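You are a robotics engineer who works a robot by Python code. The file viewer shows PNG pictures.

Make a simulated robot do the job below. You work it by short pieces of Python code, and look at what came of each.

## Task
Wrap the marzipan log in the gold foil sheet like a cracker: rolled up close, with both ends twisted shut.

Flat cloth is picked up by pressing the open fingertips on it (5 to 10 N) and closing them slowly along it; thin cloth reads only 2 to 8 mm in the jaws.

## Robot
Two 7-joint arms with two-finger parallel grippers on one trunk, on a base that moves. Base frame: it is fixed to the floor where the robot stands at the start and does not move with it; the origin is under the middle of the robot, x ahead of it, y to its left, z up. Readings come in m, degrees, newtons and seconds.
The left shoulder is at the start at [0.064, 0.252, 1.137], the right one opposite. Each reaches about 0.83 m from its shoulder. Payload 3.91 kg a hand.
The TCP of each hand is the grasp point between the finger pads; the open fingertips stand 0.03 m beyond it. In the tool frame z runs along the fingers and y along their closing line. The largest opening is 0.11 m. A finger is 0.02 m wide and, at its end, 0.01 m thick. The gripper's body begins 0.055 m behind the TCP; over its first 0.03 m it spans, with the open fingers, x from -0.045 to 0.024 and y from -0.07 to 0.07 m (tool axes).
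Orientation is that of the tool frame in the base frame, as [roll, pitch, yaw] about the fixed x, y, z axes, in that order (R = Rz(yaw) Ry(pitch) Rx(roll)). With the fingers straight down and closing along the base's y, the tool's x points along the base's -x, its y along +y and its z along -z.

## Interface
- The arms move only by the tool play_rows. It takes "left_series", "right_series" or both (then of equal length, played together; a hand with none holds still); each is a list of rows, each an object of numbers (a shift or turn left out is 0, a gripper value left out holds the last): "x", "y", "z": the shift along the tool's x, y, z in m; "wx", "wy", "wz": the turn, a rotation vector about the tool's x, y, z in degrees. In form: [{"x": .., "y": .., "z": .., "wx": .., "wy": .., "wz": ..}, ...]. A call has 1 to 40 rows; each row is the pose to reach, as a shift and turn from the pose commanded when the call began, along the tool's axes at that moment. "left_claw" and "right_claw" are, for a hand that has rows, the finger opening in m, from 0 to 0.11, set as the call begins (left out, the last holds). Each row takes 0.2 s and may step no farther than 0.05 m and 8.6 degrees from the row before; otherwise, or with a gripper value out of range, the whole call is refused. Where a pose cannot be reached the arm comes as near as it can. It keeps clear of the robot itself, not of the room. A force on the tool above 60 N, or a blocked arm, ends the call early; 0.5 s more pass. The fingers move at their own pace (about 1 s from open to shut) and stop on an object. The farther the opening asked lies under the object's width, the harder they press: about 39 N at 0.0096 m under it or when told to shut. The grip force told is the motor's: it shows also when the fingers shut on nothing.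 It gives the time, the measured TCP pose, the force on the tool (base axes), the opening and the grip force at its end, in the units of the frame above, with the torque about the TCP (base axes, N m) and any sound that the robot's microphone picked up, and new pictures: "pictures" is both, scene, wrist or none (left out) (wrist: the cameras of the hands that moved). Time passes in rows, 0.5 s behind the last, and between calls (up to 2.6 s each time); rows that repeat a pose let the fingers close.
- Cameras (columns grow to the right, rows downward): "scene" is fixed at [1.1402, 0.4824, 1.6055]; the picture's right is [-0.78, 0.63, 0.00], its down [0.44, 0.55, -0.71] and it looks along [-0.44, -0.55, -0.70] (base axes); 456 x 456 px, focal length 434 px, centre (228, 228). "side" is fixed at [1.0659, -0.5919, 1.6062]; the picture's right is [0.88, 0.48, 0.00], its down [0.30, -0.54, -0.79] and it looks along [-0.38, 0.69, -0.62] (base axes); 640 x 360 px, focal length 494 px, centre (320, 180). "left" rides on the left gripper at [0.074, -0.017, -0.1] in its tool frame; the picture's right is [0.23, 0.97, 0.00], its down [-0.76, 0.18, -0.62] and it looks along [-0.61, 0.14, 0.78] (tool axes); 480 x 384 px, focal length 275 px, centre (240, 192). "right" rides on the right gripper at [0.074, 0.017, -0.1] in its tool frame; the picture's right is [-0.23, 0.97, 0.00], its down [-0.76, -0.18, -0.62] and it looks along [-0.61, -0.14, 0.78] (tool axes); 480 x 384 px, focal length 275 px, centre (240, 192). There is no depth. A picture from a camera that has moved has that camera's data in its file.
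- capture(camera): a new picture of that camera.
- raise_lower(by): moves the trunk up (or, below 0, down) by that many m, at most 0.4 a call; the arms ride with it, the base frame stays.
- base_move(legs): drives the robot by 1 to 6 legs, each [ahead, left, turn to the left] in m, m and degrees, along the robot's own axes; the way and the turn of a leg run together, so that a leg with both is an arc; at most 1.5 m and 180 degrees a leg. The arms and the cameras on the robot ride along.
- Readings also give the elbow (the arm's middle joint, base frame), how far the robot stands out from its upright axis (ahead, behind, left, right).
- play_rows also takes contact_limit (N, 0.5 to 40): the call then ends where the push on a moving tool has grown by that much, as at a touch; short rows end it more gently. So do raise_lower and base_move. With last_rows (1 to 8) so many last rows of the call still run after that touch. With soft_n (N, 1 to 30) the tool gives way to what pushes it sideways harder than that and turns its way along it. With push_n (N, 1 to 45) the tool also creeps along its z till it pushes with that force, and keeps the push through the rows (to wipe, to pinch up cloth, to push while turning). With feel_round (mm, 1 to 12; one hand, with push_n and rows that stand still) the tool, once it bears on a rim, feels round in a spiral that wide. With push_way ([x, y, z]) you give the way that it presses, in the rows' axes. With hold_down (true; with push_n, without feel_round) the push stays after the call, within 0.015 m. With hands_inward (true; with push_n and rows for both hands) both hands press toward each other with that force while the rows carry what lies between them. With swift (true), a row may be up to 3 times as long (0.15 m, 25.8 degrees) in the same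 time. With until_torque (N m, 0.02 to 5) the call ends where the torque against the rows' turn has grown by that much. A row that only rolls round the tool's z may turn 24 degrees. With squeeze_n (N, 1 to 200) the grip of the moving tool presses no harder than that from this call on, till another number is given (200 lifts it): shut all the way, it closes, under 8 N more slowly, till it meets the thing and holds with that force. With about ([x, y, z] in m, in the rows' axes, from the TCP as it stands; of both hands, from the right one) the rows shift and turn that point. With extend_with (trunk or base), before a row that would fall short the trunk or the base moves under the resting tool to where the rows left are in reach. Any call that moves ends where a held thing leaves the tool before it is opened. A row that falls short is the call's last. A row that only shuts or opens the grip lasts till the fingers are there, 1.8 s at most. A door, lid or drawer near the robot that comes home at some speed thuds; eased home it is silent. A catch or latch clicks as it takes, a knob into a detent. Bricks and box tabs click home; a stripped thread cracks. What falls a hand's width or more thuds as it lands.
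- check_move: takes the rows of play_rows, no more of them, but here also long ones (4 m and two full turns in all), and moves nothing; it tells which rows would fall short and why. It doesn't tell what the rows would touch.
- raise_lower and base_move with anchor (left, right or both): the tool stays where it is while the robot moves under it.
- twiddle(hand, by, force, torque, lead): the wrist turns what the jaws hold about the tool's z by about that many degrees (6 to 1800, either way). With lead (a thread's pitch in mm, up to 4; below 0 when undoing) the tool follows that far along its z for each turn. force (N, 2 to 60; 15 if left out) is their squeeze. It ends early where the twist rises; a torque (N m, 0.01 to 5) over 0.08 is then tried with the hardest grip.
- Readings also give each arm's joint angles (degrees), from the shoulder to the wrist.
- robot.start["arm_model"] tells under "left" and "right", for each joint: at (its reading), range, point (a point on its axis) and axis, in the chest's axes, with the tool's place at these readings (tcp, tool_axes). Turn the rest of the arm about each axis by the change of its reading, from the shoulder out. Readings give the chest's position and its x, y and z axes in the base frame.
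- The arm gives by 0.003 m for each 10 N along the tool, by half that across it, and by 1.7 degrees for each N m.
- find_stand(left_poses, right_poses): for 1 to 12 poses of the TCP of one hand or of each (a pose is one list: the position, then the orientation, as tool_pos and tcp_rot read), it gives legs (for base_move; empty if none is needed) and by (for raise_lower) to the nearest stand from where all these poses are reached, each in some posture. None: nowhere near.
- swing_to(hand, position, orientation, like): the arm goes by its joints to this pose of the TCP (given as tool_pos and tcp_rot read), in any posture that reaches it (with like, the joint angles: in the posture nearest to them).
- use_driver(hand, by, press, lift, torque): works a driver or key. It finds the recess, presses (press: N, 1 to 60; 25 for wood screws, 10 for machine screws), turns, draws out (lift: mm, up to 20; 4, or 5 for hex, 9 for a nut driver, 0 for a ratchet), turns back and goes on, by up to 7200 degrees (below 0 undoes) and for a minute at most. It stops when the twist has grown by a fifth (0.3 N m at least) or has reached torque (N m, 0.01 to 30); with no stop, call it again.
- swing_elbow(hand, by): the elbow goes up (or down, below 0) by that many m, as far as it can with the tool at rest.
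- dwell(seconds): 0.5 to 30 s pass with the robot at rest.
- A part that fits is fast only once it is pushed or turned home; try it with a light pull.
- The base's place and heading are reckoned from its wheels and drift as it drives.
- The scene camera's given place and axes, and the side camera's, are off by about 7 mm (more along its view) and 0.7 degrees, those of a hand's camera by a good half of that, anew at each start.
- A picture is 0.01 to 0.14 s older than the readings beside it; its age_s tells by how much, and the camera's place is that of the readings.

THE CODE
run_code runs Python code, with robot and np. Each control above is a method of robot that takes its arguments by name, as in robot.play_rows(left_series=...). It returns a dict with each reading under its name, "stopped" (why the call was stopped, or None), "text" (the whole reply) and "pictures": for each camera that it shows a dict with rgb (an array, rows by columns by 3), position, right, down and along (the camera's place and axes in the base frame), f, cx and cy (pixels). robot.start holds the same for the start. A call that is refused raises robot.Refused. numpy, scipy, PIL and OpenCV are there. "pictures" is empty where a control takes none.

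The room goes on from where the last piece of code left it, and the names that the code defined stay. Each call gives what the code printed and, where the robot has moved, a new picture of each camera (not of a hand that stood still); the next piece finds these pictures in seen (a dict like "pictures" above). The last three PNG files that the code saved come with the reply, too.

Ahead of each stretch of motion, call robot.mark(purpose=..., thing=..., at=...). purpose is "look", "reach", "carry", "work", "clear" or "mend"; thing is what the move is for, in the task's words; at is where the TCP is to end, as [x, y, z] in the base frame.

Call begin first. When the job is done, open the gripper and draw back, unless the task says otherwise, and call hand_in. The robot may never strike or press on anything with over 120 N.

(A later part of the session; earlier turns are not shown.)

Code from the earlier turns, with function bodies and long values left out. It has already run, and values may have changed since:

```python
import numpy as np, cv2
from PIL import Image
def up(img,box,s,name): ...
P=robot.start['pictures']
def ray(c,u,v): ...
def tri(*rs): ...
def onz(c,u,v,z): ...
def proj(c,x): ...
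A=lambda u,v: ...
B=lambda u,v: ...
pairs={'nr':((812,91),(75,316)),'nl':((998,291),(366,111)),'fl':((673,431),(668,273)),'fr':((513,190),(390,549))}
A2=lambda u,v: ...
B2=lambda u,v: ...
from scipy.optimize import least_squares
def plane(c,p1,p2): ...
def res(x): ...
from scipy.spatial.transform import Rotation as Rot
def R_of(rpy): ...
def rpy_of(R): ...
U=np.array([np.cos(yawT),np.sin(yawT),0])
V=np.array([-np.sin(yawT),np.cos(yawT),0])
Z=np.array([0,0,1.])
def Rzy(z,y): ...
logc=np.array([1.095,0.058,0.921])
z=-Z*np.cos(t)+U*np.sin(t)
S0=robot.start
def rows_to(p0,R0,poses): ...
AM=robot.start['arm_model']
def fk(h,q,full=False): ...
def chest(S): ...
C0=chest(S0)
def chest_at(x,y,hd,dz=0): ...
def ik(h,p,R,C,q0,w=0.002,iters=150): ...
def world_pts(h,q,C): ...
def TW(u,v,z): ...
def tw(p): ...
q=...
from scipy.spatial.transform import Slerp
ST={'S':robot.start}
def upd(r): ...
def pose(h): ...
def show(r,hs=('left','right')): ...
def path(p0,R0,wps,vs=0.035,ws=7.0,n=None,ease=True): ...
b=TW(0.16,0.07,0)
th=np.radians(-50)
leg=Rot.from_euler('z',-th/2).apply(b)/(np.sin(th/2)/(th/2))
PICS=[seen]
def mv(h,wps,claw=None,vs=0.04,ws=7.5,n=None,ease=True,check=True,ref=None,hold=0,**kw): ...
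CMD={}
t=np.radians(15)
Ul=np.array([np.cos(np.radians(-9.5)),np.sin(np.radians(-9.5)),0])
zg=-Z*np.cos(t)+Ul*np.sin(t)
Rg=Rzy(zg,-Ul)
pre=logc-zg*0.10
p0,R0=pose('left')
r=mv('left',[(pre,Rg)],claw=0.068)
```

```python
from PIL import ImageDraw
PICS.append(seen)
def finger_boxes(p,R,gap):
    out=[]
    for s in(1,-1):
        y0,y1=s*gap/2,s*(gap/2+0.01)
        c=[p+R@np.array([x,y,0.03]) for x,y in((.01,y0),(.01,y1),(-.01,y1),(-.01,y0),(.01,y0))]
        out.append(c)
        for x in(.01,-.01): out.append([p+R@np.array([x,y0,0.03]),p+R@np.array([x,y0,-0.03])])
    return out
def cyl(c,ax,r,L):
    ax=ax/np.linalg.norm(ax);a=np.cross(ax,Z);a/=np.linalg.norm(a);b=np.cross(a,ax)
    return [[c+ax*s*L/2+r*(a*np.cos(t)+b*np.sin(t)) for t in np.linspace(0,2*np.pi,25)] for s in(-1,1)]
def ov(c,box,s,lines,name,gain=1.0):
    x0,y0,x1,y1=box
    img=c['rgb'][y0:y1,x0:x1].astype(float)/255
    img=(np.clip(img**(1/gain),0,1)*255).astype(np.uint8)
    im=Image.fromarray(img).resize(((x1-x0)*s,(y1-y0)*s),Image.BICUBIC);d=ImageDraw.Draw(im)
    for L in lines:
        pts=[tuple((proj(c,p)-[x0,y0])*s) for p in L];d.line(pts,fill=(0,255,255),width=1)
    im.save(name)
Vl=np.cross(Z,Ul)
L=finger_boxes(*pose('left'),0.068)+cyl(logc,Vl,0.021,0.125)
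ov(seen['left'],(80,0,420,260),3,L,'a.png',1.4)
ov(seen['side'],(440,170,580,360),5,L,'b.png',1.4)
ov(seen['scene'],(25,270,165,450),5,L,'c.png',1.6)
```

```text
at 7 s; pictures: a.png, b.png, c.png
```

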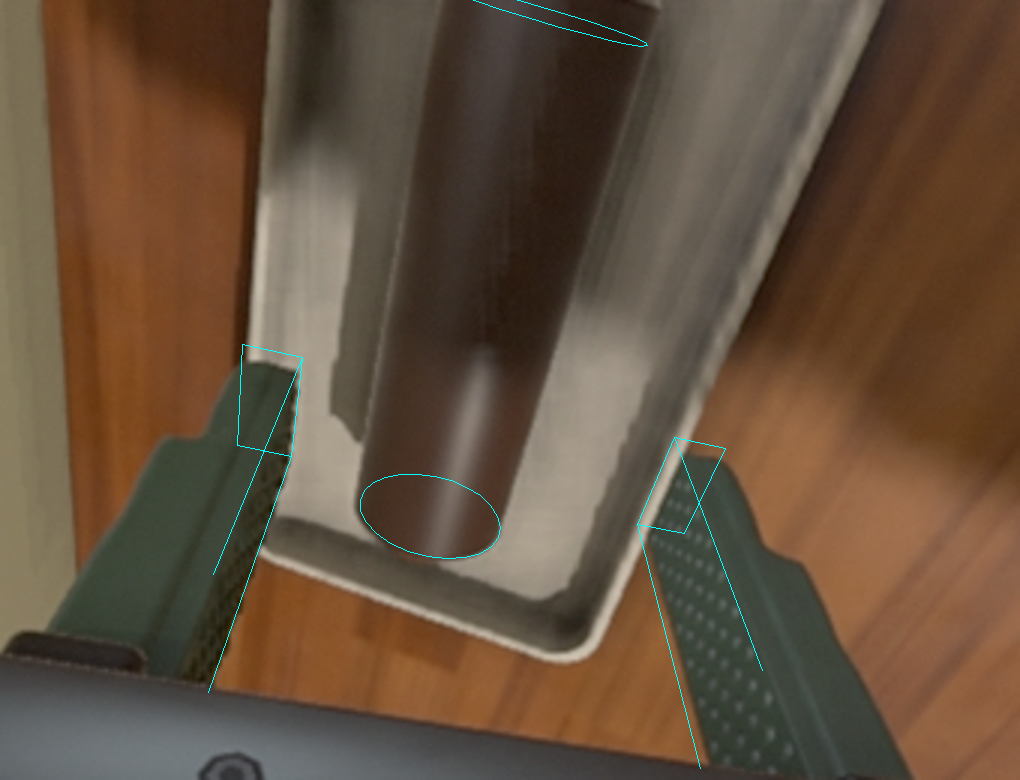

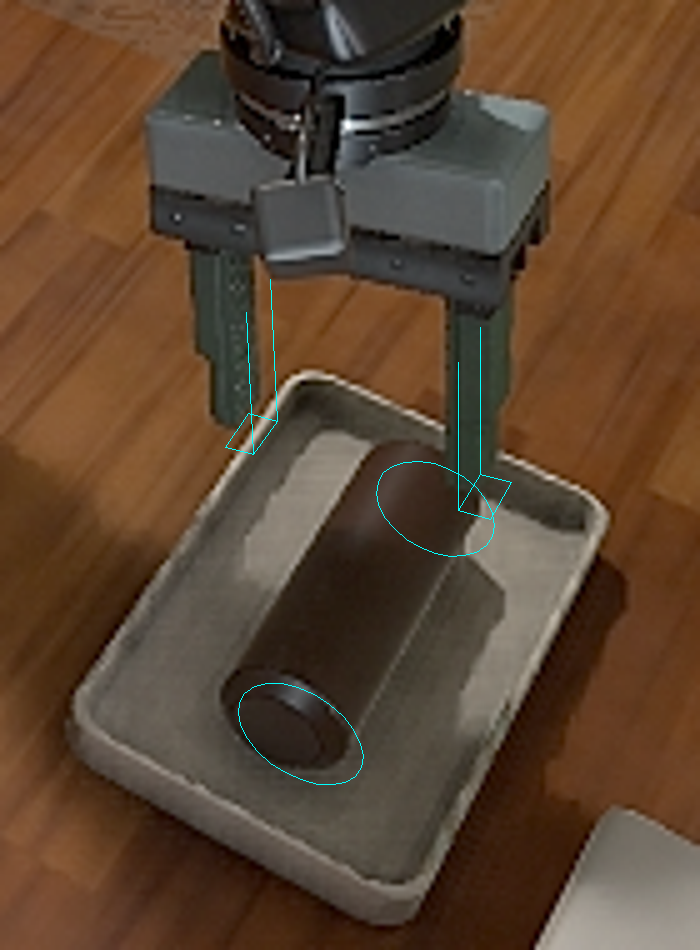

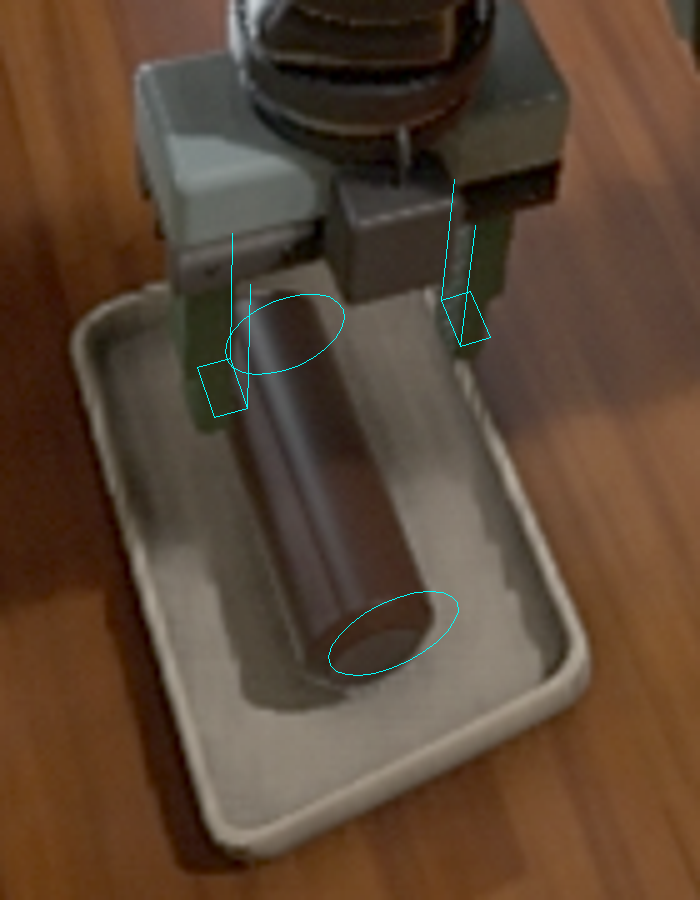

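```python
logc=logc+np.array([0,-0.001,0.002])
g=logc-zg*0.020
r=mv('left',[(logc-zg*0.04,Rg)],claw=0.060,vs=0.02)
r=mv('left',[(g,Rg)],vs=0.005,ease=False,contact_limit=4)
```

```text
t 8.5 stopped None
left uvz [1.0558 0.2598 0.9642] rot [-165.0, -0.1, -99.5] F(uvz) [0.1 0.2 0.2] M [-0.    0.01 -0.02] gap 0.0602 0.1 q [119.1, 56.8, -93.5, 28.9, -91.3, 75.8, -76.7]
  | left joints allow a turn about the tool's z of: [90.0, -250.0]
t 10.3 stopped stopped in row 5 (left hand): the force on the tool changed by as much as was asked; the commanded pose now lies on the row's line, as far along as the tool got
left uvz [1.061  0.2592 0.9427] rot [-165.0, 0.0, -99.5] F(uvz) [0.2 0.  0.8] M [-0.02  0.02  0.01] gap 0.0602 0.1 q [116.2, 53.8, -92.6, 22.9, -89.9, 73.7, -79.7]
  | left joints allow a turn about the tool's z of: [90.0, -250.0]
  | stopped in row 5 (left hand): the force on the tool changed by as much as was asked; the commanded pose now lies on the row's line, as far along as the tool got
at 10 s; pictures: scene, left, side
```

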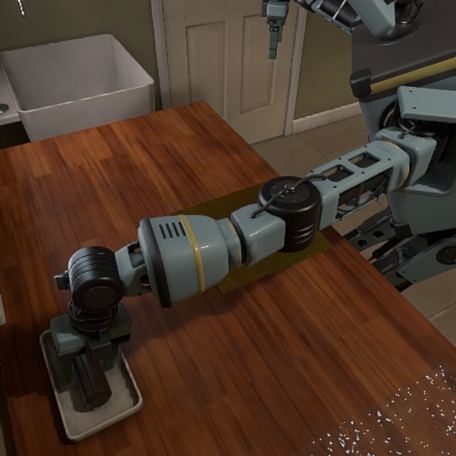

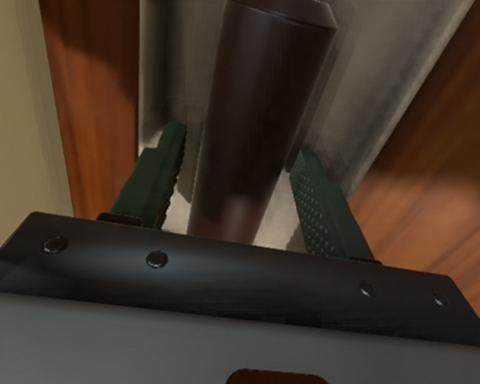

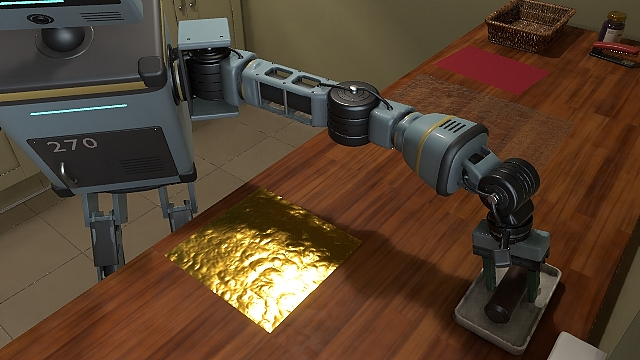

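```python
PICS.append(seen)
r=upd(robot.play_rows(left_series=[dict(z=-0.0005)]*4,left_claw=0.0,squeeze_n=12));show(r,('left',))
pg,Rg_=pose('left')
robot.mark(purpose='carry',thing='marzipan log',at=list(map(float,TW(0.50,0.078,0.945))))
if ST['S']['left_finger_gap']>0.03 and ST['S']['left_finger_gap']<0.052:
    r=mv('left',[(pg+Z*0.05-U*0.01,Rg_),(pg+Z*0.11-U*0.08,Rg_)],vs=0.025,hold=1)
```

```text
t 12.4 stopped None
left uvz [1.0601 0.258  0.9442] rot [-165.0, 0.0, -99.5] F(uvz) [-0.5  0.   0. ] M [ 0.05 -0.01 -0.04] gap 0.0417 9.6 q [116.3, 53.9, -92.6, 23.1, -89.9, 73.8, -79.6]
  | left joints allow a turn about the tool's z of: [90.0, -250.0]
t 14.5 stopped None
left uvz [0.9805 0.2599 1.0554] rot [-165.0, 0.0, -99.5] F(uvz) [ 0.5  0.6 -1.9] M [ 0.    0.03 -0.02] gap 0.0417 9.0 q [132.3, 74.3, -92.3, 66.5, -99.2, 90.6, -58.1]
  | left joints allow a turn about the tool's z of: [110.0, -230.0]
at 15 s; pictures: scene, left, side
```

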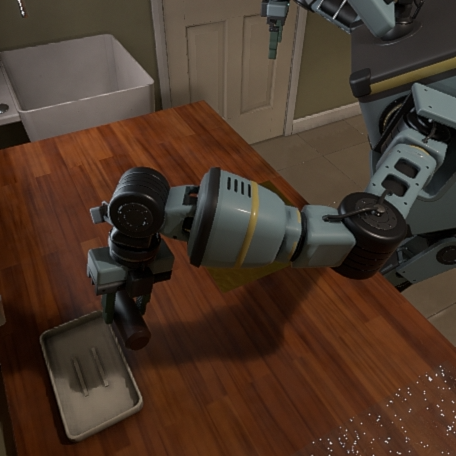

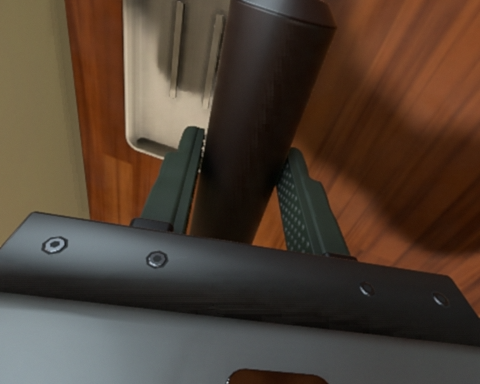

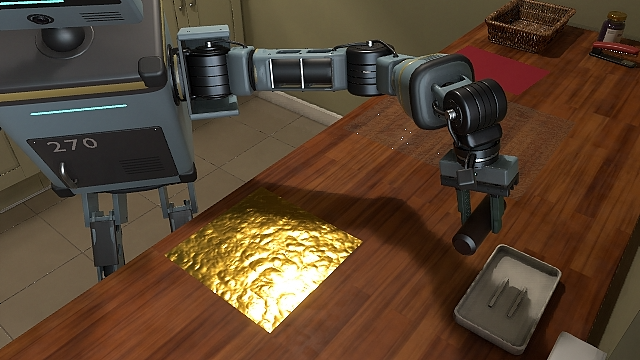

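```python
PICS.append(seen)
e=0.475;vc=0.078;zt=0.899
def Rroll(a): a=np.radians(a);return Rzy(U*np.cos(a)-Z*np.sin(a),-V)
def tipz(u,v,zz,R): return TW(u,v,zz)-R[:,2]*0.03
rp=[(tipz(e+0.10,vc,zt+0.01,Rroll(35)),Rroll(35)),(tipz(e-0.04,vc,zt-0.02,Rroll(10)),Rroll(10)),(tipz(e+0.06,vc,zt+0.055,Rroll(12)),Rroll(12)),(tipz(e+0.2,vc,zt+0.04,Rroll(12)),Rroll(12)),(tipz(e+0.36,vc,zt+0.04,Rroll(12)),Rroll(12))]
rng=np.random.default_rng(0)
def sols(h,p,R,C,n=12):
    lo,hi=np.array(AM[h]['range']).T;out=[]
    for i in range(n):
        q,er=ik(h,p,R,C,rng.uniform(lo,hi)*0.8,iters=80)
        if er<1e-3: out.append(q)
    return out
for bu,bv,psi in((0,0.078,0),(-0.03,0.15,0),(0.03,0.2,0)):
    b=TW(bu,bv,0);C=chest_at(b[0],b[1],psi-10.7);print('base',bu,bv,psi)
    for q in sols('right',*rp[1],C,8):
        print('  ',q.round(0),'elbow',tw(world_pts('right',q,C)[3]))
```

```text
base 0 0.078 0
   [  -2.  -21.  -39.  121.  -72.  -32. -144.] elbow [-0.0624 -0.0362  0.8586]
   [  -2.  -21.  -39.  121.  -72.  -32. -143.] elbow [-0.0624 -0.0362  0.8586]
   [  23.    2.  -57.  121.  -65.  -66. -126.] elbow [ 0.0595 -0.1605  0.8025]
   [  57.   14.  -85.  121.  -49.  -98. -106.] elbow [ 0.2297 -0.2233  0.851 ]
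base -0.03 0.15 0
   [  46.   24.  -69.  127.  -49.  -83. -111.] elbow [ 0.145  -0.2122  0.8417]
   [  0. -21. -26. 127. 137.  28.  13.] elbow [-0.0793  0.0305  0.8505]
   [  45.   24.  -68.  127.  -49.  -82. -111.] elbow [ 0.1421 -0.211   0.8402]
base 0.03 0.2 0
   [   6.   15.  -40.  139.  -58.  -52. -130.] elbow [-0.0017 -0.1169  0.8229]
   [ 13.  22. -47. 139. 121.  61.  56.] elbow [ 0.0366 -0.1532  0.8233]
at 15 s; pictures: none, as the robot has not moved
```

```python
def leg_to(bu,bv,psi):
    x,y,hd=ST['S']['robot x, y, heading'];b=TW(bu,bv,0)-np.array([x,y,0]);th=np.radians(psi-10.7-hd)
    d=Rot.from_euler('z',-np.radians(hd)-th/2).apply(b)/(np.sinc(th/2/np.pi))
    return [float(d[0]),float(d[1]),float(np.degrees(th))]
bu,bv=-0.04,0.12
b=TW(bu,bv,0);C=chest_at(b[0],b[1],-10.7)
q=np.array([46,24,-69,127,-49,-83,-111.])
for p,R in rp:
    q,er=ik('right',p,R,C,q);print(q.round(0),round(er,4),tw(world_pts('right',q,C)[3]))
Rv=Rzy(-Z,-U)
for u in(e+0.055,e+0.15):
    print(ik('left',TW(u,vc,zt+0.03),Rv,C,ST['S']['left_joint angles']))
print(leg_to(bu,bv,0))
robot.mark(purpose='carry',thing='marzipan log',at=list(map(float,TW(0.53,0.078,0.945))))
r=upd(robot.base_move(legs=[leg_to(bu,bv,0)]));show(r);print(ST['S']['robot x, y, heading'])
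```

```text
[  68.    9.  -50.  105.   -5.  -89. -129.] 0.0001 [ 0.2553 -0.1606  0.8976]
[  48.   19.  -70.  123.  -49.  -84. -111.] 0.0 [ 0.1502 -0.2125  0.8381]
[  62.   14.  -59.  117.  -30.  -82. -121.] 0.0 [ 0.2241 -0.1878  0.8753]
[  73.    9.  -54.   87.  -24.  -62. -116.] 0.0 [ 0.2741 -0.1592  0.9173]
[ 99. -15. -53.  11. -35. -23. -93.] 0.0069 [ 0.3302 -0.0239  1.0584]
(array([116.9867,  -1.9504, -93.9222,  59.1078, -87.8144,  86.7254,
       -29.0143]), np.float64(1.0217950719507908e-05))
(array([115.3258, -21.    , -93.1297,   7.5341, -87.7806,  86.0095,
       -59.9304]), np.float64(0.023366883381996193))
[-0.21230840904458873, -0.01973781934440298, 39.400000000000006]
t 16.8 stopped stopped in leg 1: the held thing left the tool; the commanded pose is now the measured one
left uvz [0.8929 0.4207 1.054 ] rot [-165.2, 0.1, -89.7] F(uvz) [-0.  -0.3 -0.7] M [ 0.03  0.05 -0.02] gap 0.014 0.0 q [132.2, 74.0, -92.0, 66.2, -99.3, 90.8, -58.2]
right uvz [ 0.3645 -0.2612  1.1444] rot [179.9, -0.1, 139.6] F(uvz) [ 0.1  0.1 -0.5] M [-0.01  0.02 -0.03] gap 0.1098 0.0 q [127.0, 42.1, -64.3, 116.8, -66.8, 114.7, -98.4]
  | heard: thud
  | stopped in leg 1: the held thing left the tool; the commanded pose is now the measured one
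[0.133, 0.0693, -40.3]
at 17 s; pictures: scene, right, left, side
```

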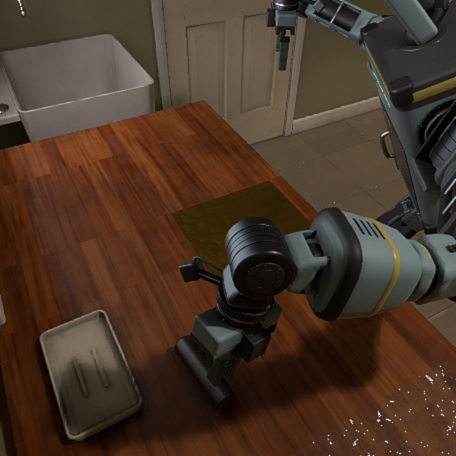

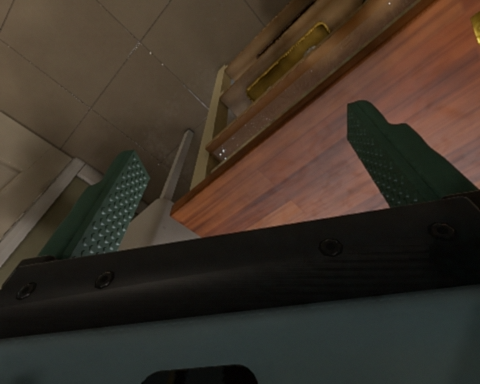

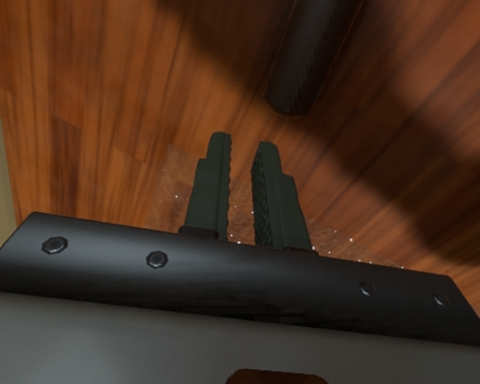

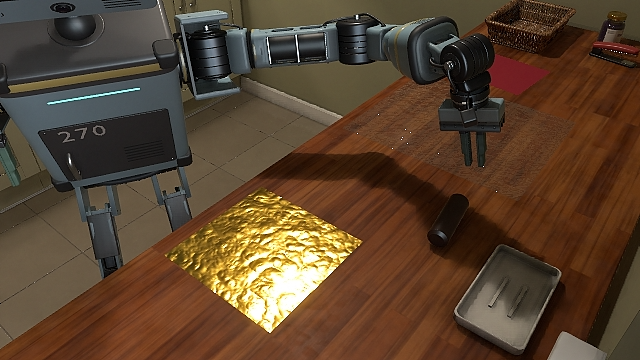

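```python
PICS.append(seen)
cs={k:robot.capture(camera=k)['pictures'][k] for k in('scene','side','left')}
up(cs['side']['rgb'],(340,140,580,340),4,'a.png');up(cs['scene']['rgb'],(100,280,330,456),4,'b.png');up(cs['left']['rgb'],(0,0,480,384),2,'c.png')
```

```text
at 17 s; pictures: a.png, b.png, c.png
```

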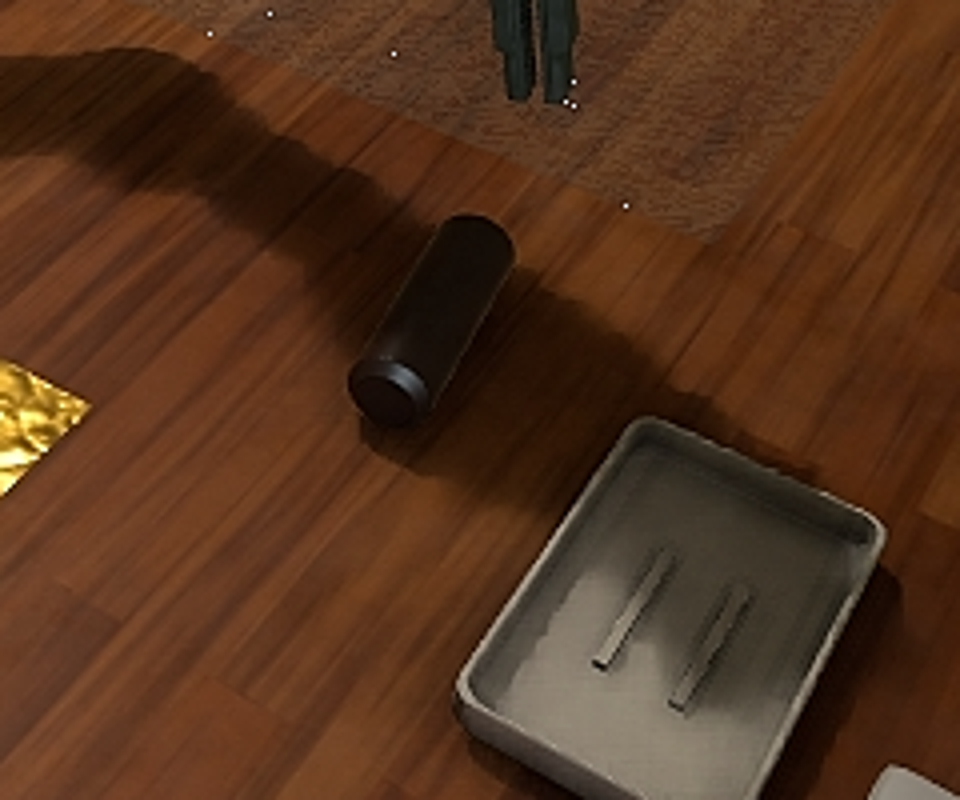

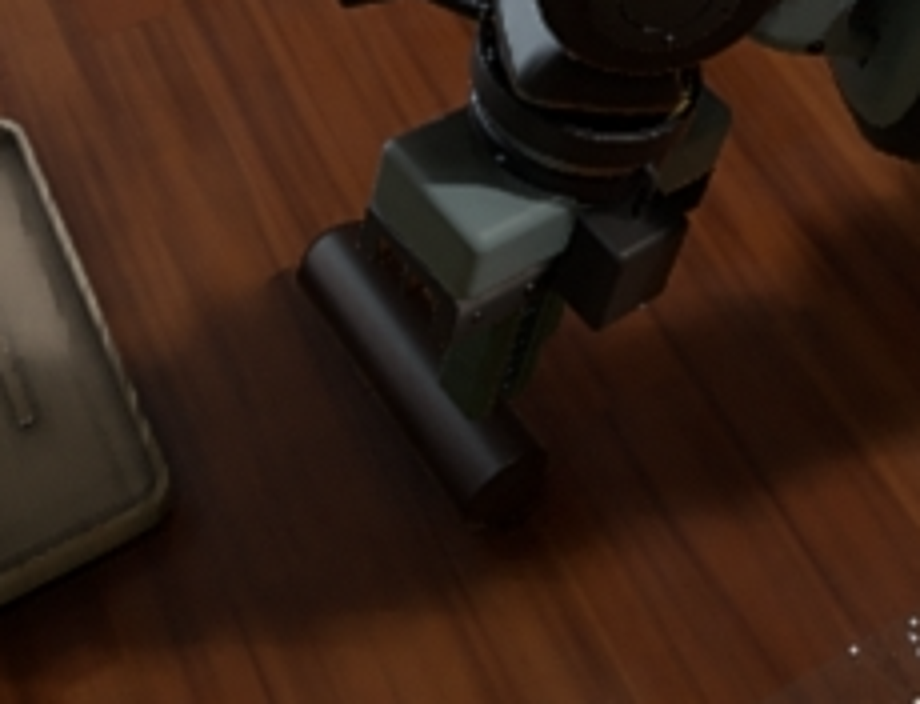

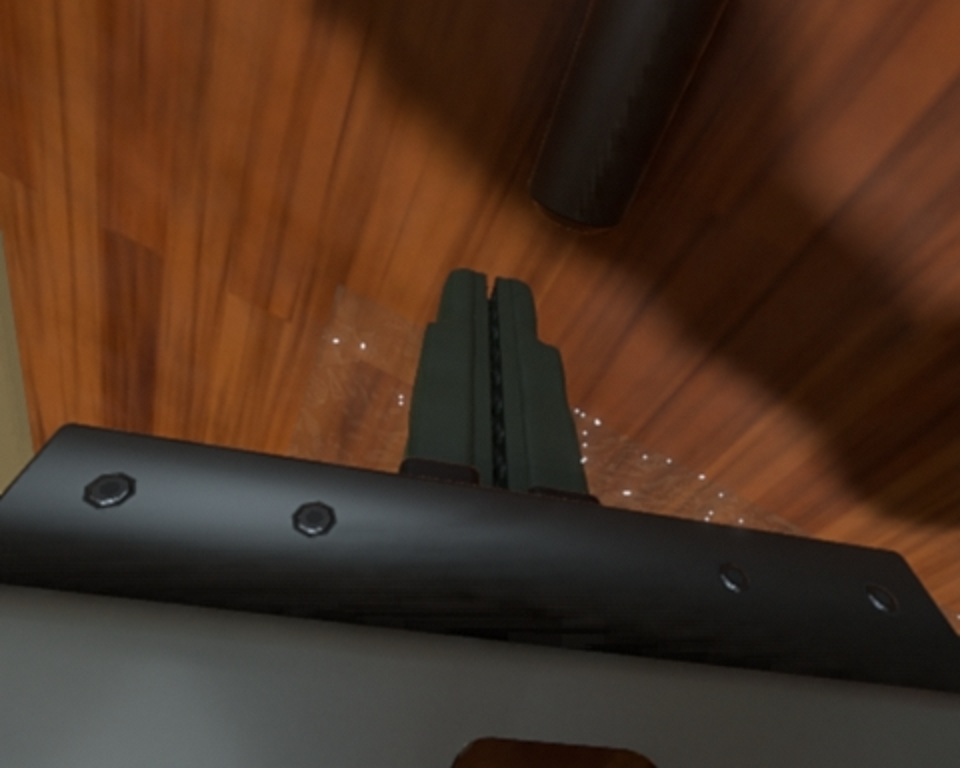

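```python
c=PICS[-2]['left']
ph=np.array([0,0,0.])
# tool pose at that picture from camera pose
def tool_from_cam(c,h):
    s=1 if h=='left' else -1
    Mt=np.column_stack([[0.2275*s,0.9738,0],[-0.7606,0.1794*s,-0.624],[-0.608,0.1399*s,0.7815]])
    Mw=np.column_stack([c['right'],c['down'],c['along']]);R=Mw@np.linalg.inv(Mt)
    return c['position']-R@np.array([0.074,-0.017*s,-0.1]),R
pT,RT=tool_from_cam(c,'left')
pls=[plane(c,(229,10),(191,230)),plane(c,(335,30),(252,242))]
for r_ in(0.021,0.022):
    def f(x):
        out=[]
        for o,n in pls:
            for s in(-.04,.04): out.append(abs((pT+RT@np.array([s,x[0]+x[2]*s,x[1]+x[3]*s])-o)@n)-r_)
        return out
    print(r_,least_squares(f,[0,0.02,0,0]).x)
c=cs['left']
pls=[plane(c,(591/2,0),(529/2,190/2)),plane(c,(728/2,0),(620/2,225/2))]
def f(x):
    cc=np.array([x[0],0.17,x[1]]);d=np.array([-np.sin(x[2]),np.cos(x[2]),0])
    return [abs((cc+s*d-o)@n)-0.0215 for o,n in pls for s in(-.04,.04)]
s=least_squares(f,[0.95,0.92,0]);print(s.x,np.degrees(s.x[2]),s.fun)
print('side end',onz(cs['side'],388/4+340-3*0+3,397/4+140+3.6,0.921),'scene end',onz(cs['scene'],512/4+100+3,495/4+280-2,0.921))
print('wrist end',onz(c,575/2,208/2,0.921))
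```

```text
0.021 [ 0.0022  0.0283 -0.0022 -0.0089]
0.022 [ 0.0032  0.0344 -0.0022 -0.0089]
[ 0.9441  0.9226 -0.0417] -2.38943428499589 [ 0.0005 -0.0005  0.0005 -0.0005]
side end [0.9437 0.115  0.921 ] scene end [0.9509 0.254  0.921 ]
wrist end [0.9471 0.2515 0.921 ]
at 17 s; pictures: none, as the robot has not moved
```

```python
lc=np.array([0.945,0.184,0.92]);ya=np.radians(-2.4);Ul=np.array([np.cos(ya),np.sin(ya),0])
Rg=Rzy(-Z,-Ul)
robot.mark(purpose='mend',thing='marzipan log',at=[0.945,0.184,0.93])
r=mv('left',[(np.array([0.945,0.184,1.0]),Rg)],claw=0.075,vs=0.025,ws=4,squeeze_n=200)
L=finger_boxes(*pose('left'),0.075)+cyl(lc,np.cross(Z,Ul),0.021,0.125)
ov(r['pictures']['left'] if 'left' in r['pictures'] else robot.capture(camera='left')['pictures']['left'],(80,0,420,260),3,L,'a.png',1.6)
```

```text
t 19.1 stopped None
left uvz [0.8919 0.359  1.0014] rot [-179.8, -0.1, -92.3] F(uvz) [-0.  -0.4  0.6] M [-0.03  0.01  0.01] gap 0.075 0.1 q [124.4, 62.6, -92.3, 53.6, -89.9, 95.4, -61.0]
  | left joints allow a turn about the tool's z of: [110.0, -230.0]
at 19 s; pictures: scene, left, side, a.png
```

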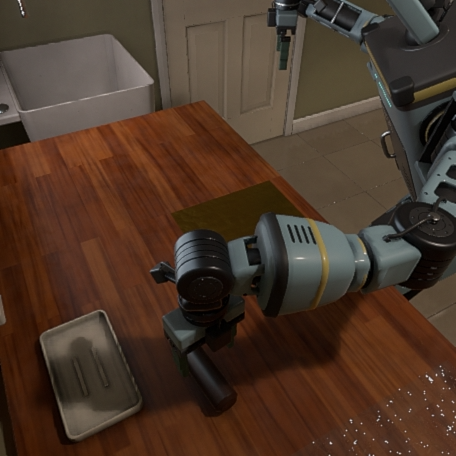

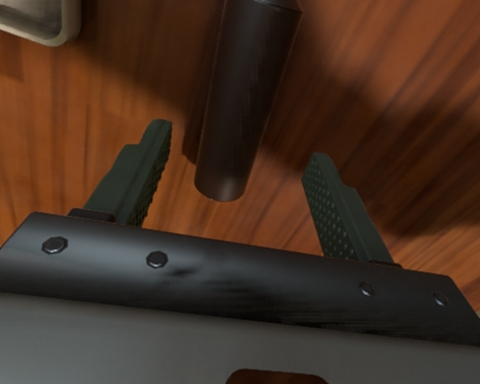

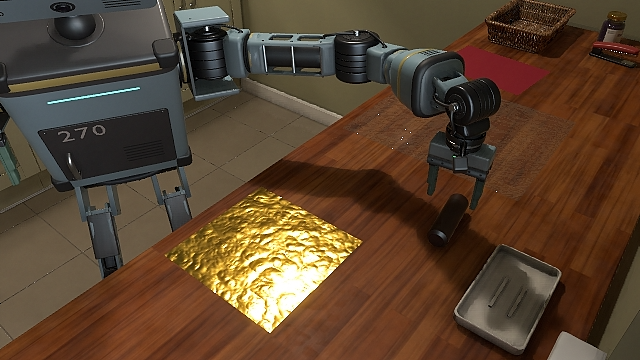

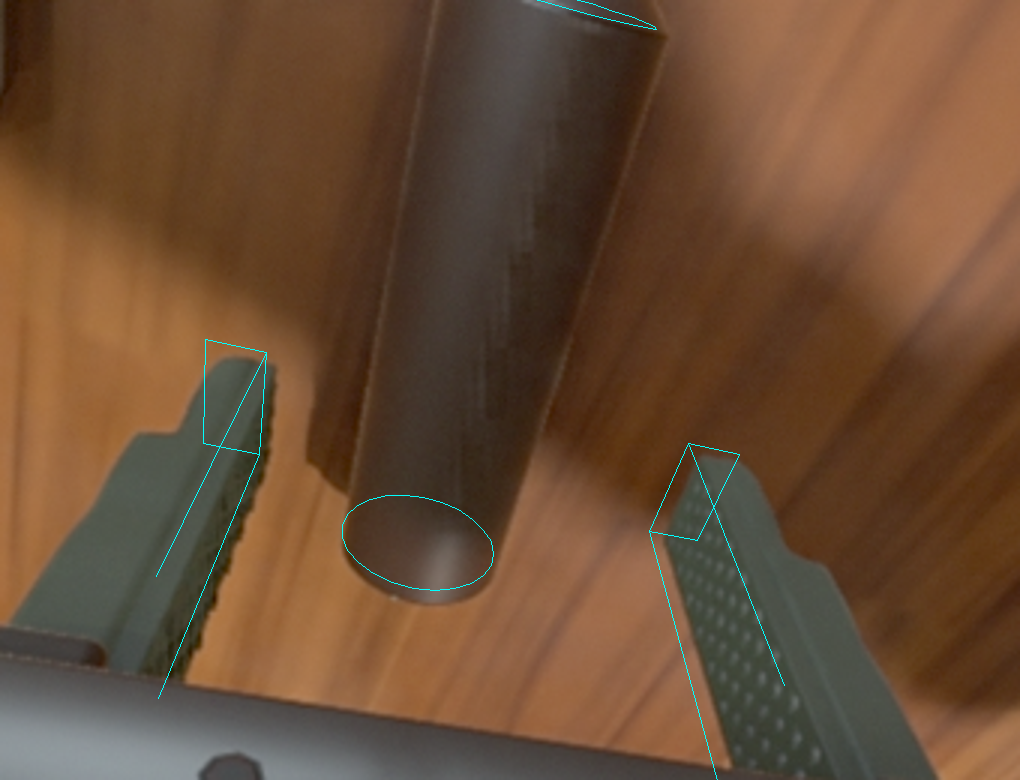

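```python
PICS.append(seen)
r=mv('left',[(np.array([0.9435,0.185,0.942]),Rg)],vs=0.025,claw=0.068)
r=mv('left',[(np.array([0.9435,0.185,0.916]),Rg)],vs=0.003,ease=False,contact_limit=3)
```

```text
t 20.5 stopped None
left uvz [0.8923 0.3564 0.9411] rot [179.8, 0.1, -92.4] F(uvz) [-0.1 -0.5 -1.3] M [ 0.    0.   -0.02] gap 0.0682 0.2 q [117.5, 62.2, -92.4, 53.2, -88.7, 89.0, -61.0]
  | left joints allow a turn about the tool's z of: [110.0, -230.0]
t 22.3 stopped stopped in row 6 (left hand): the force on the tool changed by as much as was asked; the commanded pose now lies on the row's line, as far along as the tool got
left uvz [0.8939 0.3563 0.9302] rot [179.9, 0.1, -92.4] F(uvz) [-0.7 -0.2  0.4] M [ 0.03  0.02 -0.03] gap 0.0682 0.1 q [116.0, 62.0, -92.4, 52.8, -88.6, 87.6, -61.1]
  | left joints allow a turn about the tool's z of: [110.0, -230.0]
  | stopped in row 6 (left hand): the force on the tool changed by as much as was asked; the commanded pose now lies on the row's line, as far along as the tool got
at 22 s; pictures: scene, left, side
```

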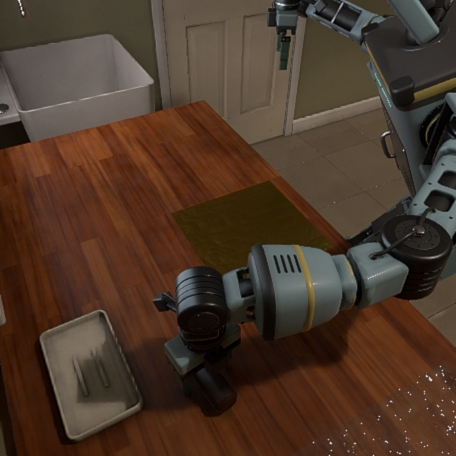

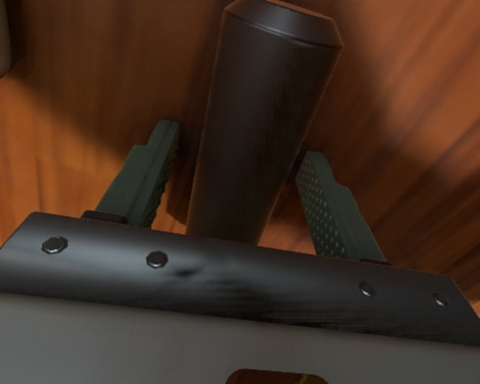

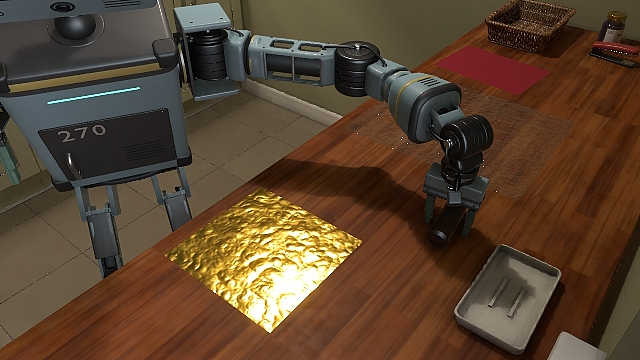

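```python
PICS.append(seen);zt=0.8995
r=upd(robot.play_rows(left_series=[dict(z=-0.002,y=-0.0008)]*4,left_claw=0.0,squeeze_n=22));show(r,('left',))
pg,Rg_=pose('left')
robot.mark(purpose='carry',thing='marzipan log',at=list(map(float,TW(0.53,0.078,0.935))))
Rv=Rzy(-Z,-U)
Rm=Rot.from_euler('z',-29.6,degrees=True).as_matrix()@Rv
if 0.035<ST['S']['left_finger_gap']<0.052:
    r=mv('left',[(pg+Z*0.04-U*0.01,Rg_),(TW(0.72,0.08,1.0),Rm)],vs=0.025,ws=4,hold=2)
```

```text
t 23.5 stopped None
left uvz [0.8939 0.357  0.9334] rot [179.9, 0.3, -92.5] F(uvz) [-2.4 -1.2  0.5] M [-0.01  0.13  0.  ] gap 0.043 7.6 q [116.2, 61.8, -92.2, 52.3, -88.6, 87.9, -61.5]
  | left joints allow a turn about the tool's z of: [110.0, -230.0]
t 27.4 stopped None
left uvz [0.7205 0.08   0.9986] rot [-179.7, -0.1, -130.2] F(uvz) [ 0.5 -0.2 -2.5] M [0.01 0.02 0.03] gap 0.0395 20.1 q [121.9, 50.2, -88.2, 97.0, -86.2, 95.0, -42.9]
  | left joints allow a turn about the tool's z of: [130.0, -210.0]
at 27 s; pictures: scene, left, side
```

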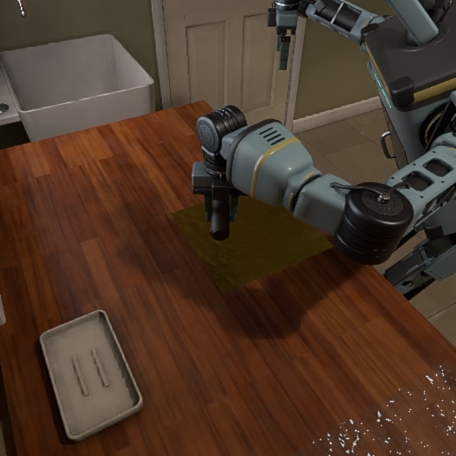

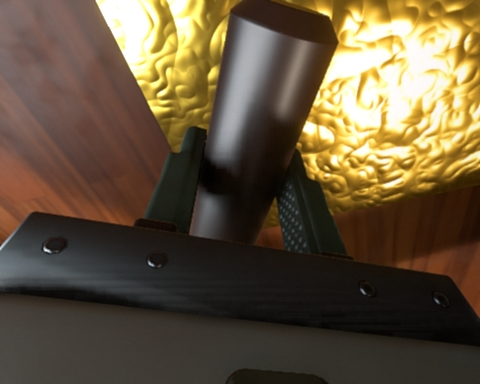

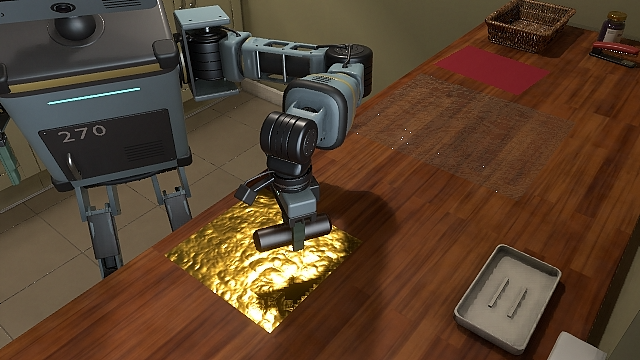

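```python
PICS.append(seen)
bu,bv=-0.03,0.11
r=upd(robot.base_move(legs=[leg_to(bu,bv,0)]));show(r);print(ST['S']['robot x, y, heading'],ST['S']['chest position'])
```

```text
t 29.4 stopped None
left uvz [0.4943 0.3997 0.9978] rot [-179.7, 0.0, -100.6] F(uvz) [-0.5  0.3 -2.7] M [ 0.03  0.01 -0.03] gap 0.0395 20.4 q [121.9, 50.3, -88.2, 97.0, -86.2, 95.0, -42.9]
right uvz [ 0.3535 -0.0728  1.1468] rot [180.0, 0.0, 169.2] F(uvz) [-0.  -1.  -0.2] M [0.01 0.   0.  ] gap 0.1098 0.0 q [127.1, 42.0, -64.2, 116.7, -66.7, 114.8, -98.3]
[-0.0132, 0.1185, -10.9] [0.0311, 0.1121, 1.1463]
at 29 s; pictures: scene, right, left, side
```

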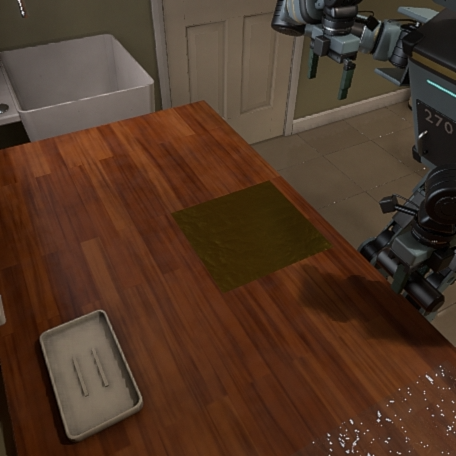

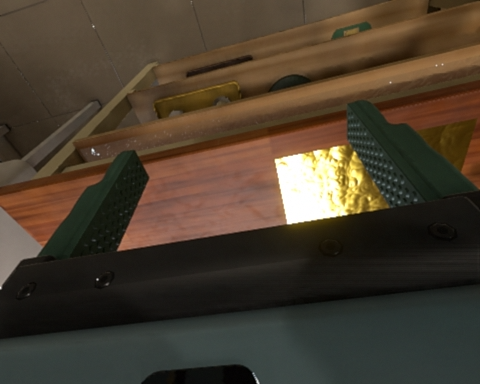

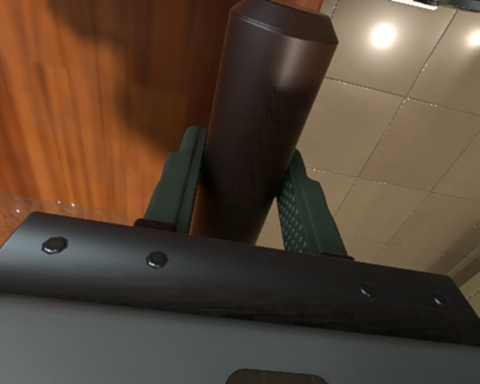

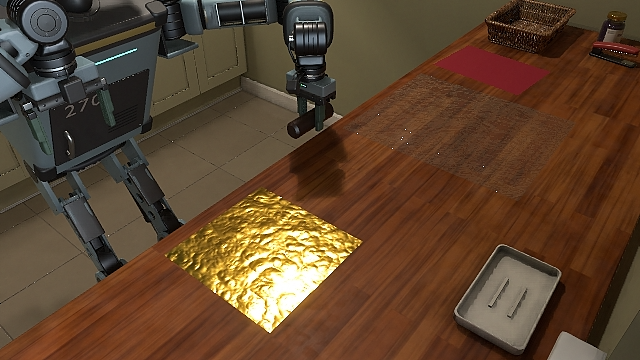

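```python
PICS.append(seen)
c=seen['right']
for uv in((275,158),(476,120)): print(tw(onz(c,*uv,zt)))
L=[[TW(u,-0.4,zt),TW(u,0.6,zt)] for u in(0.46,0.48)]+[[TW(0.504,-0.057,zt),TW(0.505,0.213,zt),TW(0.785,0.213,zt),TW(0.785,-0.057,zt),TW(0.504,-0.057,zt)]]
L=[[a+(b-a)*s for s in np.linspace(0,1,5)] for l in L for a,b in zip(l[:-1],l[1:])]
ov(c,(0,40,480,260),3,L+finger_boxes(*pose('right'),0.11),'a.png',1.3)
ov(seen['left'],(100,0,400,260),3,[[TW(u,0.3,zt),TW(u,0.6,zt)] for u in(0.46,0.48)]+finger_boxes(*pose('left'),0.043),'b.png',1.3)
ov(seen['side'],(0,40,400,360),3,L+finger_boxes(*pose('left'),0.043)+finger_boxes(*pose('right'),0.11),'c.png',1.3)
```

```text
[ 0.4992 -0.0535  0.8995]
[0.5022 0.216  0.8995]
at 29 s; pictures: a.png, b.png, c.png
```

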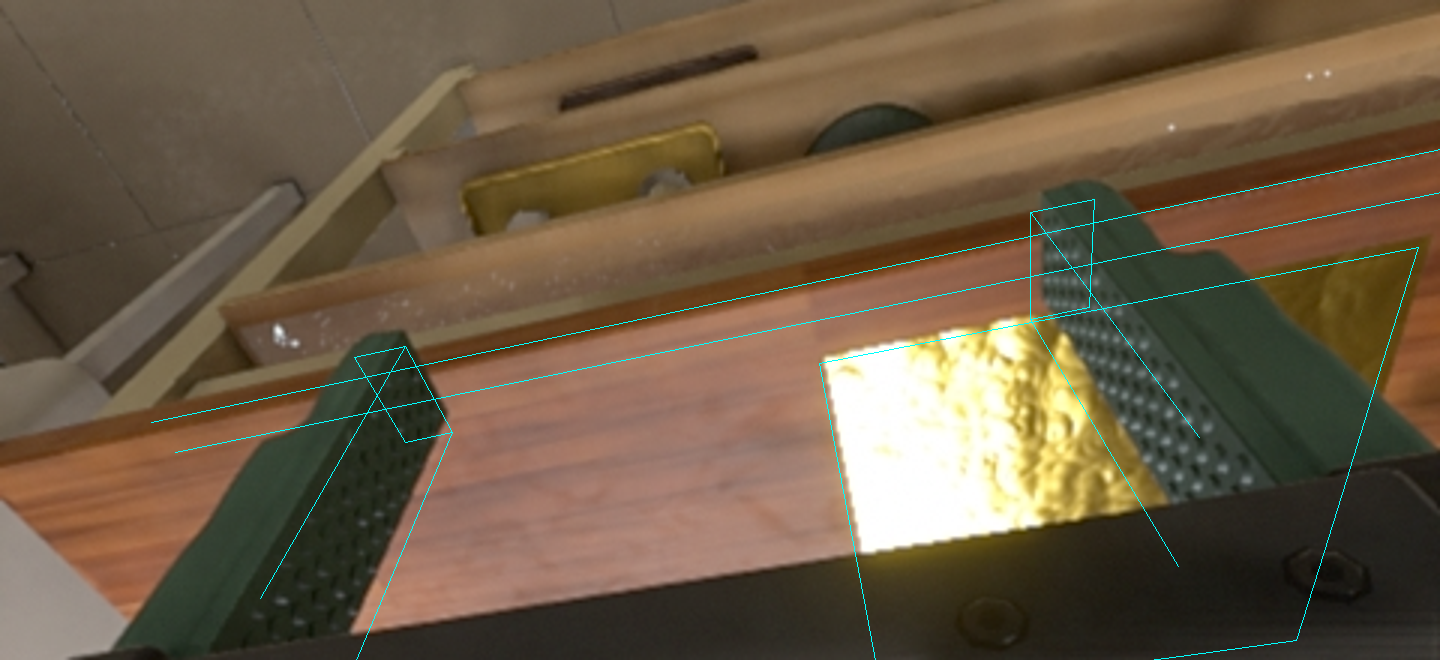

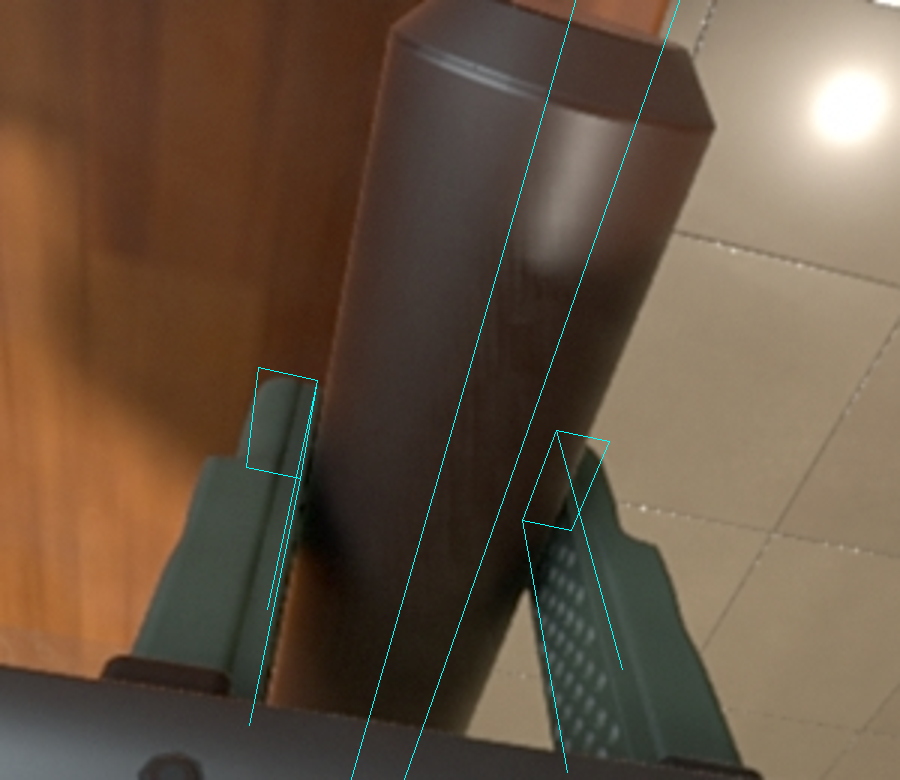

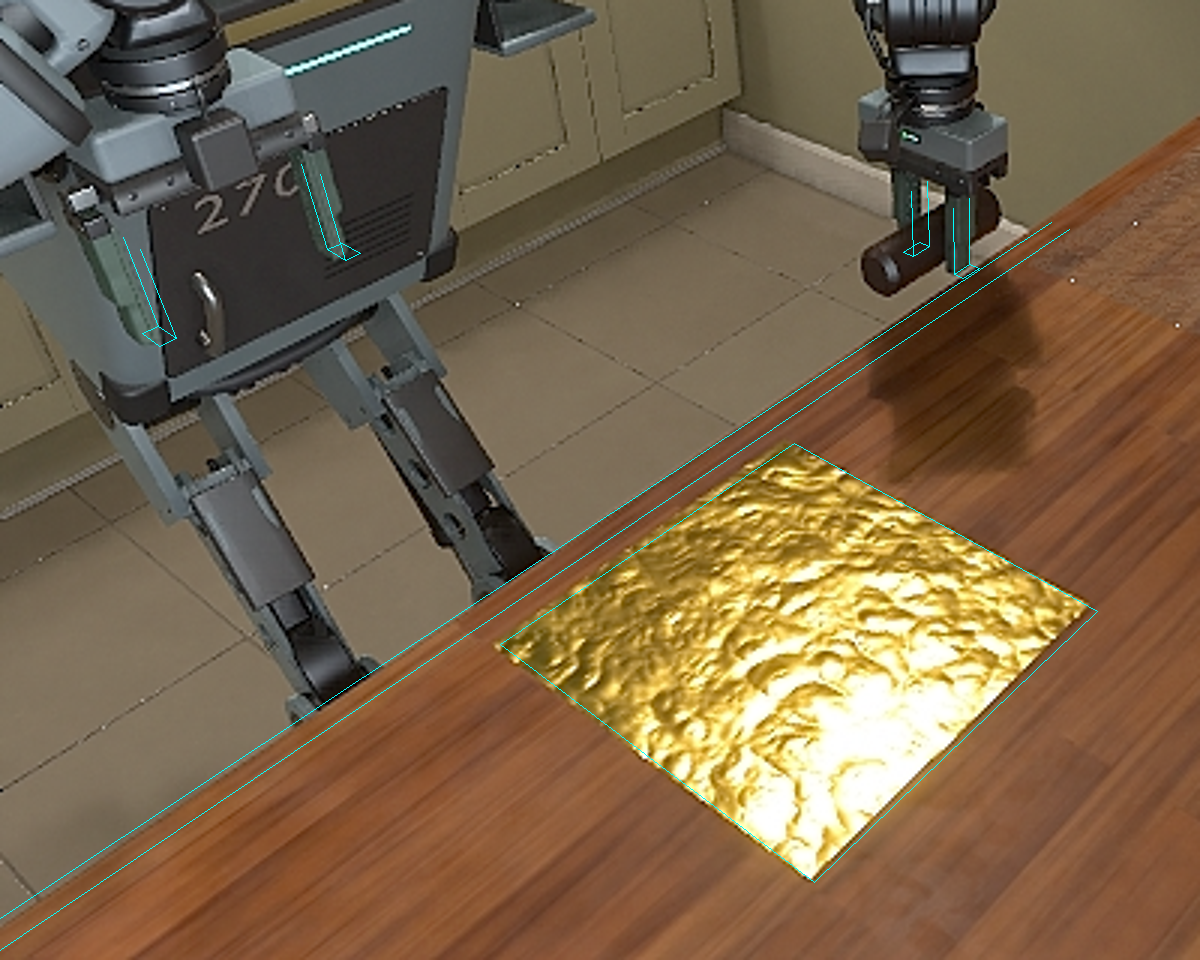

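```python
e=0.461;vc=0.080
C=chest(ST['S'])
def ik_elbow(h,p,R,C,q0,zel):
    # solution with given elbow height
    q,er=ik(h,p,R,C,q0)
    for it in range(60):
        a,b,pts,axs=fk(h,q,True);J=np.vstack([np.cross(axs,a-pts).T,0.3*axs.T]);n=np.linalg.svd(J)[2][-1]
        z0=world_pts(h,q,C)[3][2];g=(world_pts(h,q+n*0.5,C)[3][2]-z0)/0.5
        if abs(zel-z0)<0.003:break
        q2,er2=ik(h,p,R,C,q+n*np.clip((zel-z0)/g,-4,4))
        if er2>1e-3:break
        q,er=q2,er2
    return q,er
pd=tipz(0.60,vc,zt+0.05,Rroll(40));ps=tipz(e-0.035,vc,zt-0.025,Rroll(15))
for nm,p,R in(('drag',pd,Rroll(40)),('scoop',ps,Rroll(15)),('roll',tipz(e+0.07,vc,zt+0.055,Rroll(15)),Rroll(15)),('rollend',tipz(e+0.31,vc,zt+0.04,Rroll(15)),Rroll(15))):
    for ze in(0.9,1.0,1.1,1.2):
        q,er=ik_elbow('right',p,R,C,[68,9,-50,105,-5,-89,-129],ze);w=world_pts('right',q,C);print(nm,q.round(0),round(er,4),tw(w[3]),tw(w[5]))
qa=np.array(ST['S']['right_joint angles']);qb,_=ik_elbow('right',pd,Rroll(40),C,[68,9,-50,105,-5,-89,-129],1.05)
for s in np.linspace(0,1,9):
    p,R=fk('right',qa+(qb-qa)*s);print(tw(C[0]+C[1]@p),tw(C[1]@R[:,2]).round(2))
```

```text
drag [  67.   -4.  -35.   99.   -9.  -94. -147.] 0.0 [ 0.2602 -0.0936  0.9016] [0.4315 0.08   1.0909]
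drag [  90.   15.  -65.   99.   18.  -91. -115.] 0.0 [ 0.3258 -0.1952  0.9994] [0.4315 0.08   1.0909]
drag [110.  19. -90.  99.  34. -82. -96.] 0.0002 [ 0.3491 -0.2175  1.1   ] [0.4315 0.0799 1.0909]
drag [ 130.   15. -114.   99.   46.  -68.  -79.] 0.0001 [ 0.3497 -0.197   1.2   ] [0.4315 0.0799 1.091 ]
scoop [  69.   21.  -90.  124.  -34. -101.  -98.] 0.0 [ 0.2417 -0.2255  0.8972] [0.2135 0.08   0.9315]
scoop [  94.   16. -113.  124.  -15. -112.  -73.] 0.0 [ 0.324  -0.2005  0.9979] [0.2135 0.08   0.9315]
scoop [  97.   15. -115.  124.  -12. -113.  -70.] 0.0 [ 0.3313 -0.1939  1.0115] [0.2135 0.08   0.9315]
scoop [  97.   15. -115.  124.  -12. -113.  -70.] 0.0 [ 0.3313 -0.1939  1.0115] [0.2135 0.08   0.9315]
roll [  68.   16.  -65.  118.  -24.  -89. -116.] 0.0 [ 0.2535 -0.2005  0.9001] [0.3185 0.08   1.0115]
roll [ 91.  21. -88. 118. -10. -96. -93.] 0.0002 [ 0.3175 -0.2286  1.    ] [0.3185 0.0799 1.0114]
roll [ 112.   18. -108.  118.    4.  -97.  -72.] 0.0 [ 0.3495 -0.2148  1.0977] [0.3185 0.08   1.0115]
roll [ 131.    8. -127.  118.   18.  -93.  -50.] 0.0 [ 0.3544 -0.1618  1.1999] [0.3185 0.08   1.0115]
rollend [  74.  -16.  -17.   57.  -36.  -39. -143.] 0.0 [ 0.279  -0.0387  0.9405] [0.5585 0.08   0.9965]
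rollend [  91.    4.  -66.   57.  -12.  -50. -106.] 0.0 [ 0.3318 -0.1295  1.0001] [0.5585 0.08   0.9965]
rollend [ 112.    4. -111.   57.   11.  -50.  -76.] 0.0 [ 0.3592 -0.1319  1.1   ] [0.5585 0.08   0.9965]
rollend [ 126.   -7. -145.   57.   28.  -44.  -51.] 0.0 [ 0.3555 -0.0803  1.165 ] [0.5585 0.08   0.9965]
[ 0.3531 -0.0722  1.1466] [-0. -0. -1.]
[0.3318 0.0263 1.145 ] [-0.23  0.43 -0.88]
[0.3232 0.1073 1.1816] [-0.37  0.76 -0.54]
[0.3509 0.1616 1.2317] [-0.3   0.95 -0.12]
[0.4177 0.1872 1.2613] [-0.01  0.98  0.2 ]
[0.5036 0.1869 1.244 ] [0.39 0.88 0.28]
[0.5755 0.1654 1.1742] [0.75 0.66 0.09]
[0.6036 0.1278 1.0708] [ 0.89  0.36 -0.28]
[0.577  0.0799 0.9687] [ 0.77 -0.   -0.64]
at 29 s; pictures: none, as the robot has not moved
```

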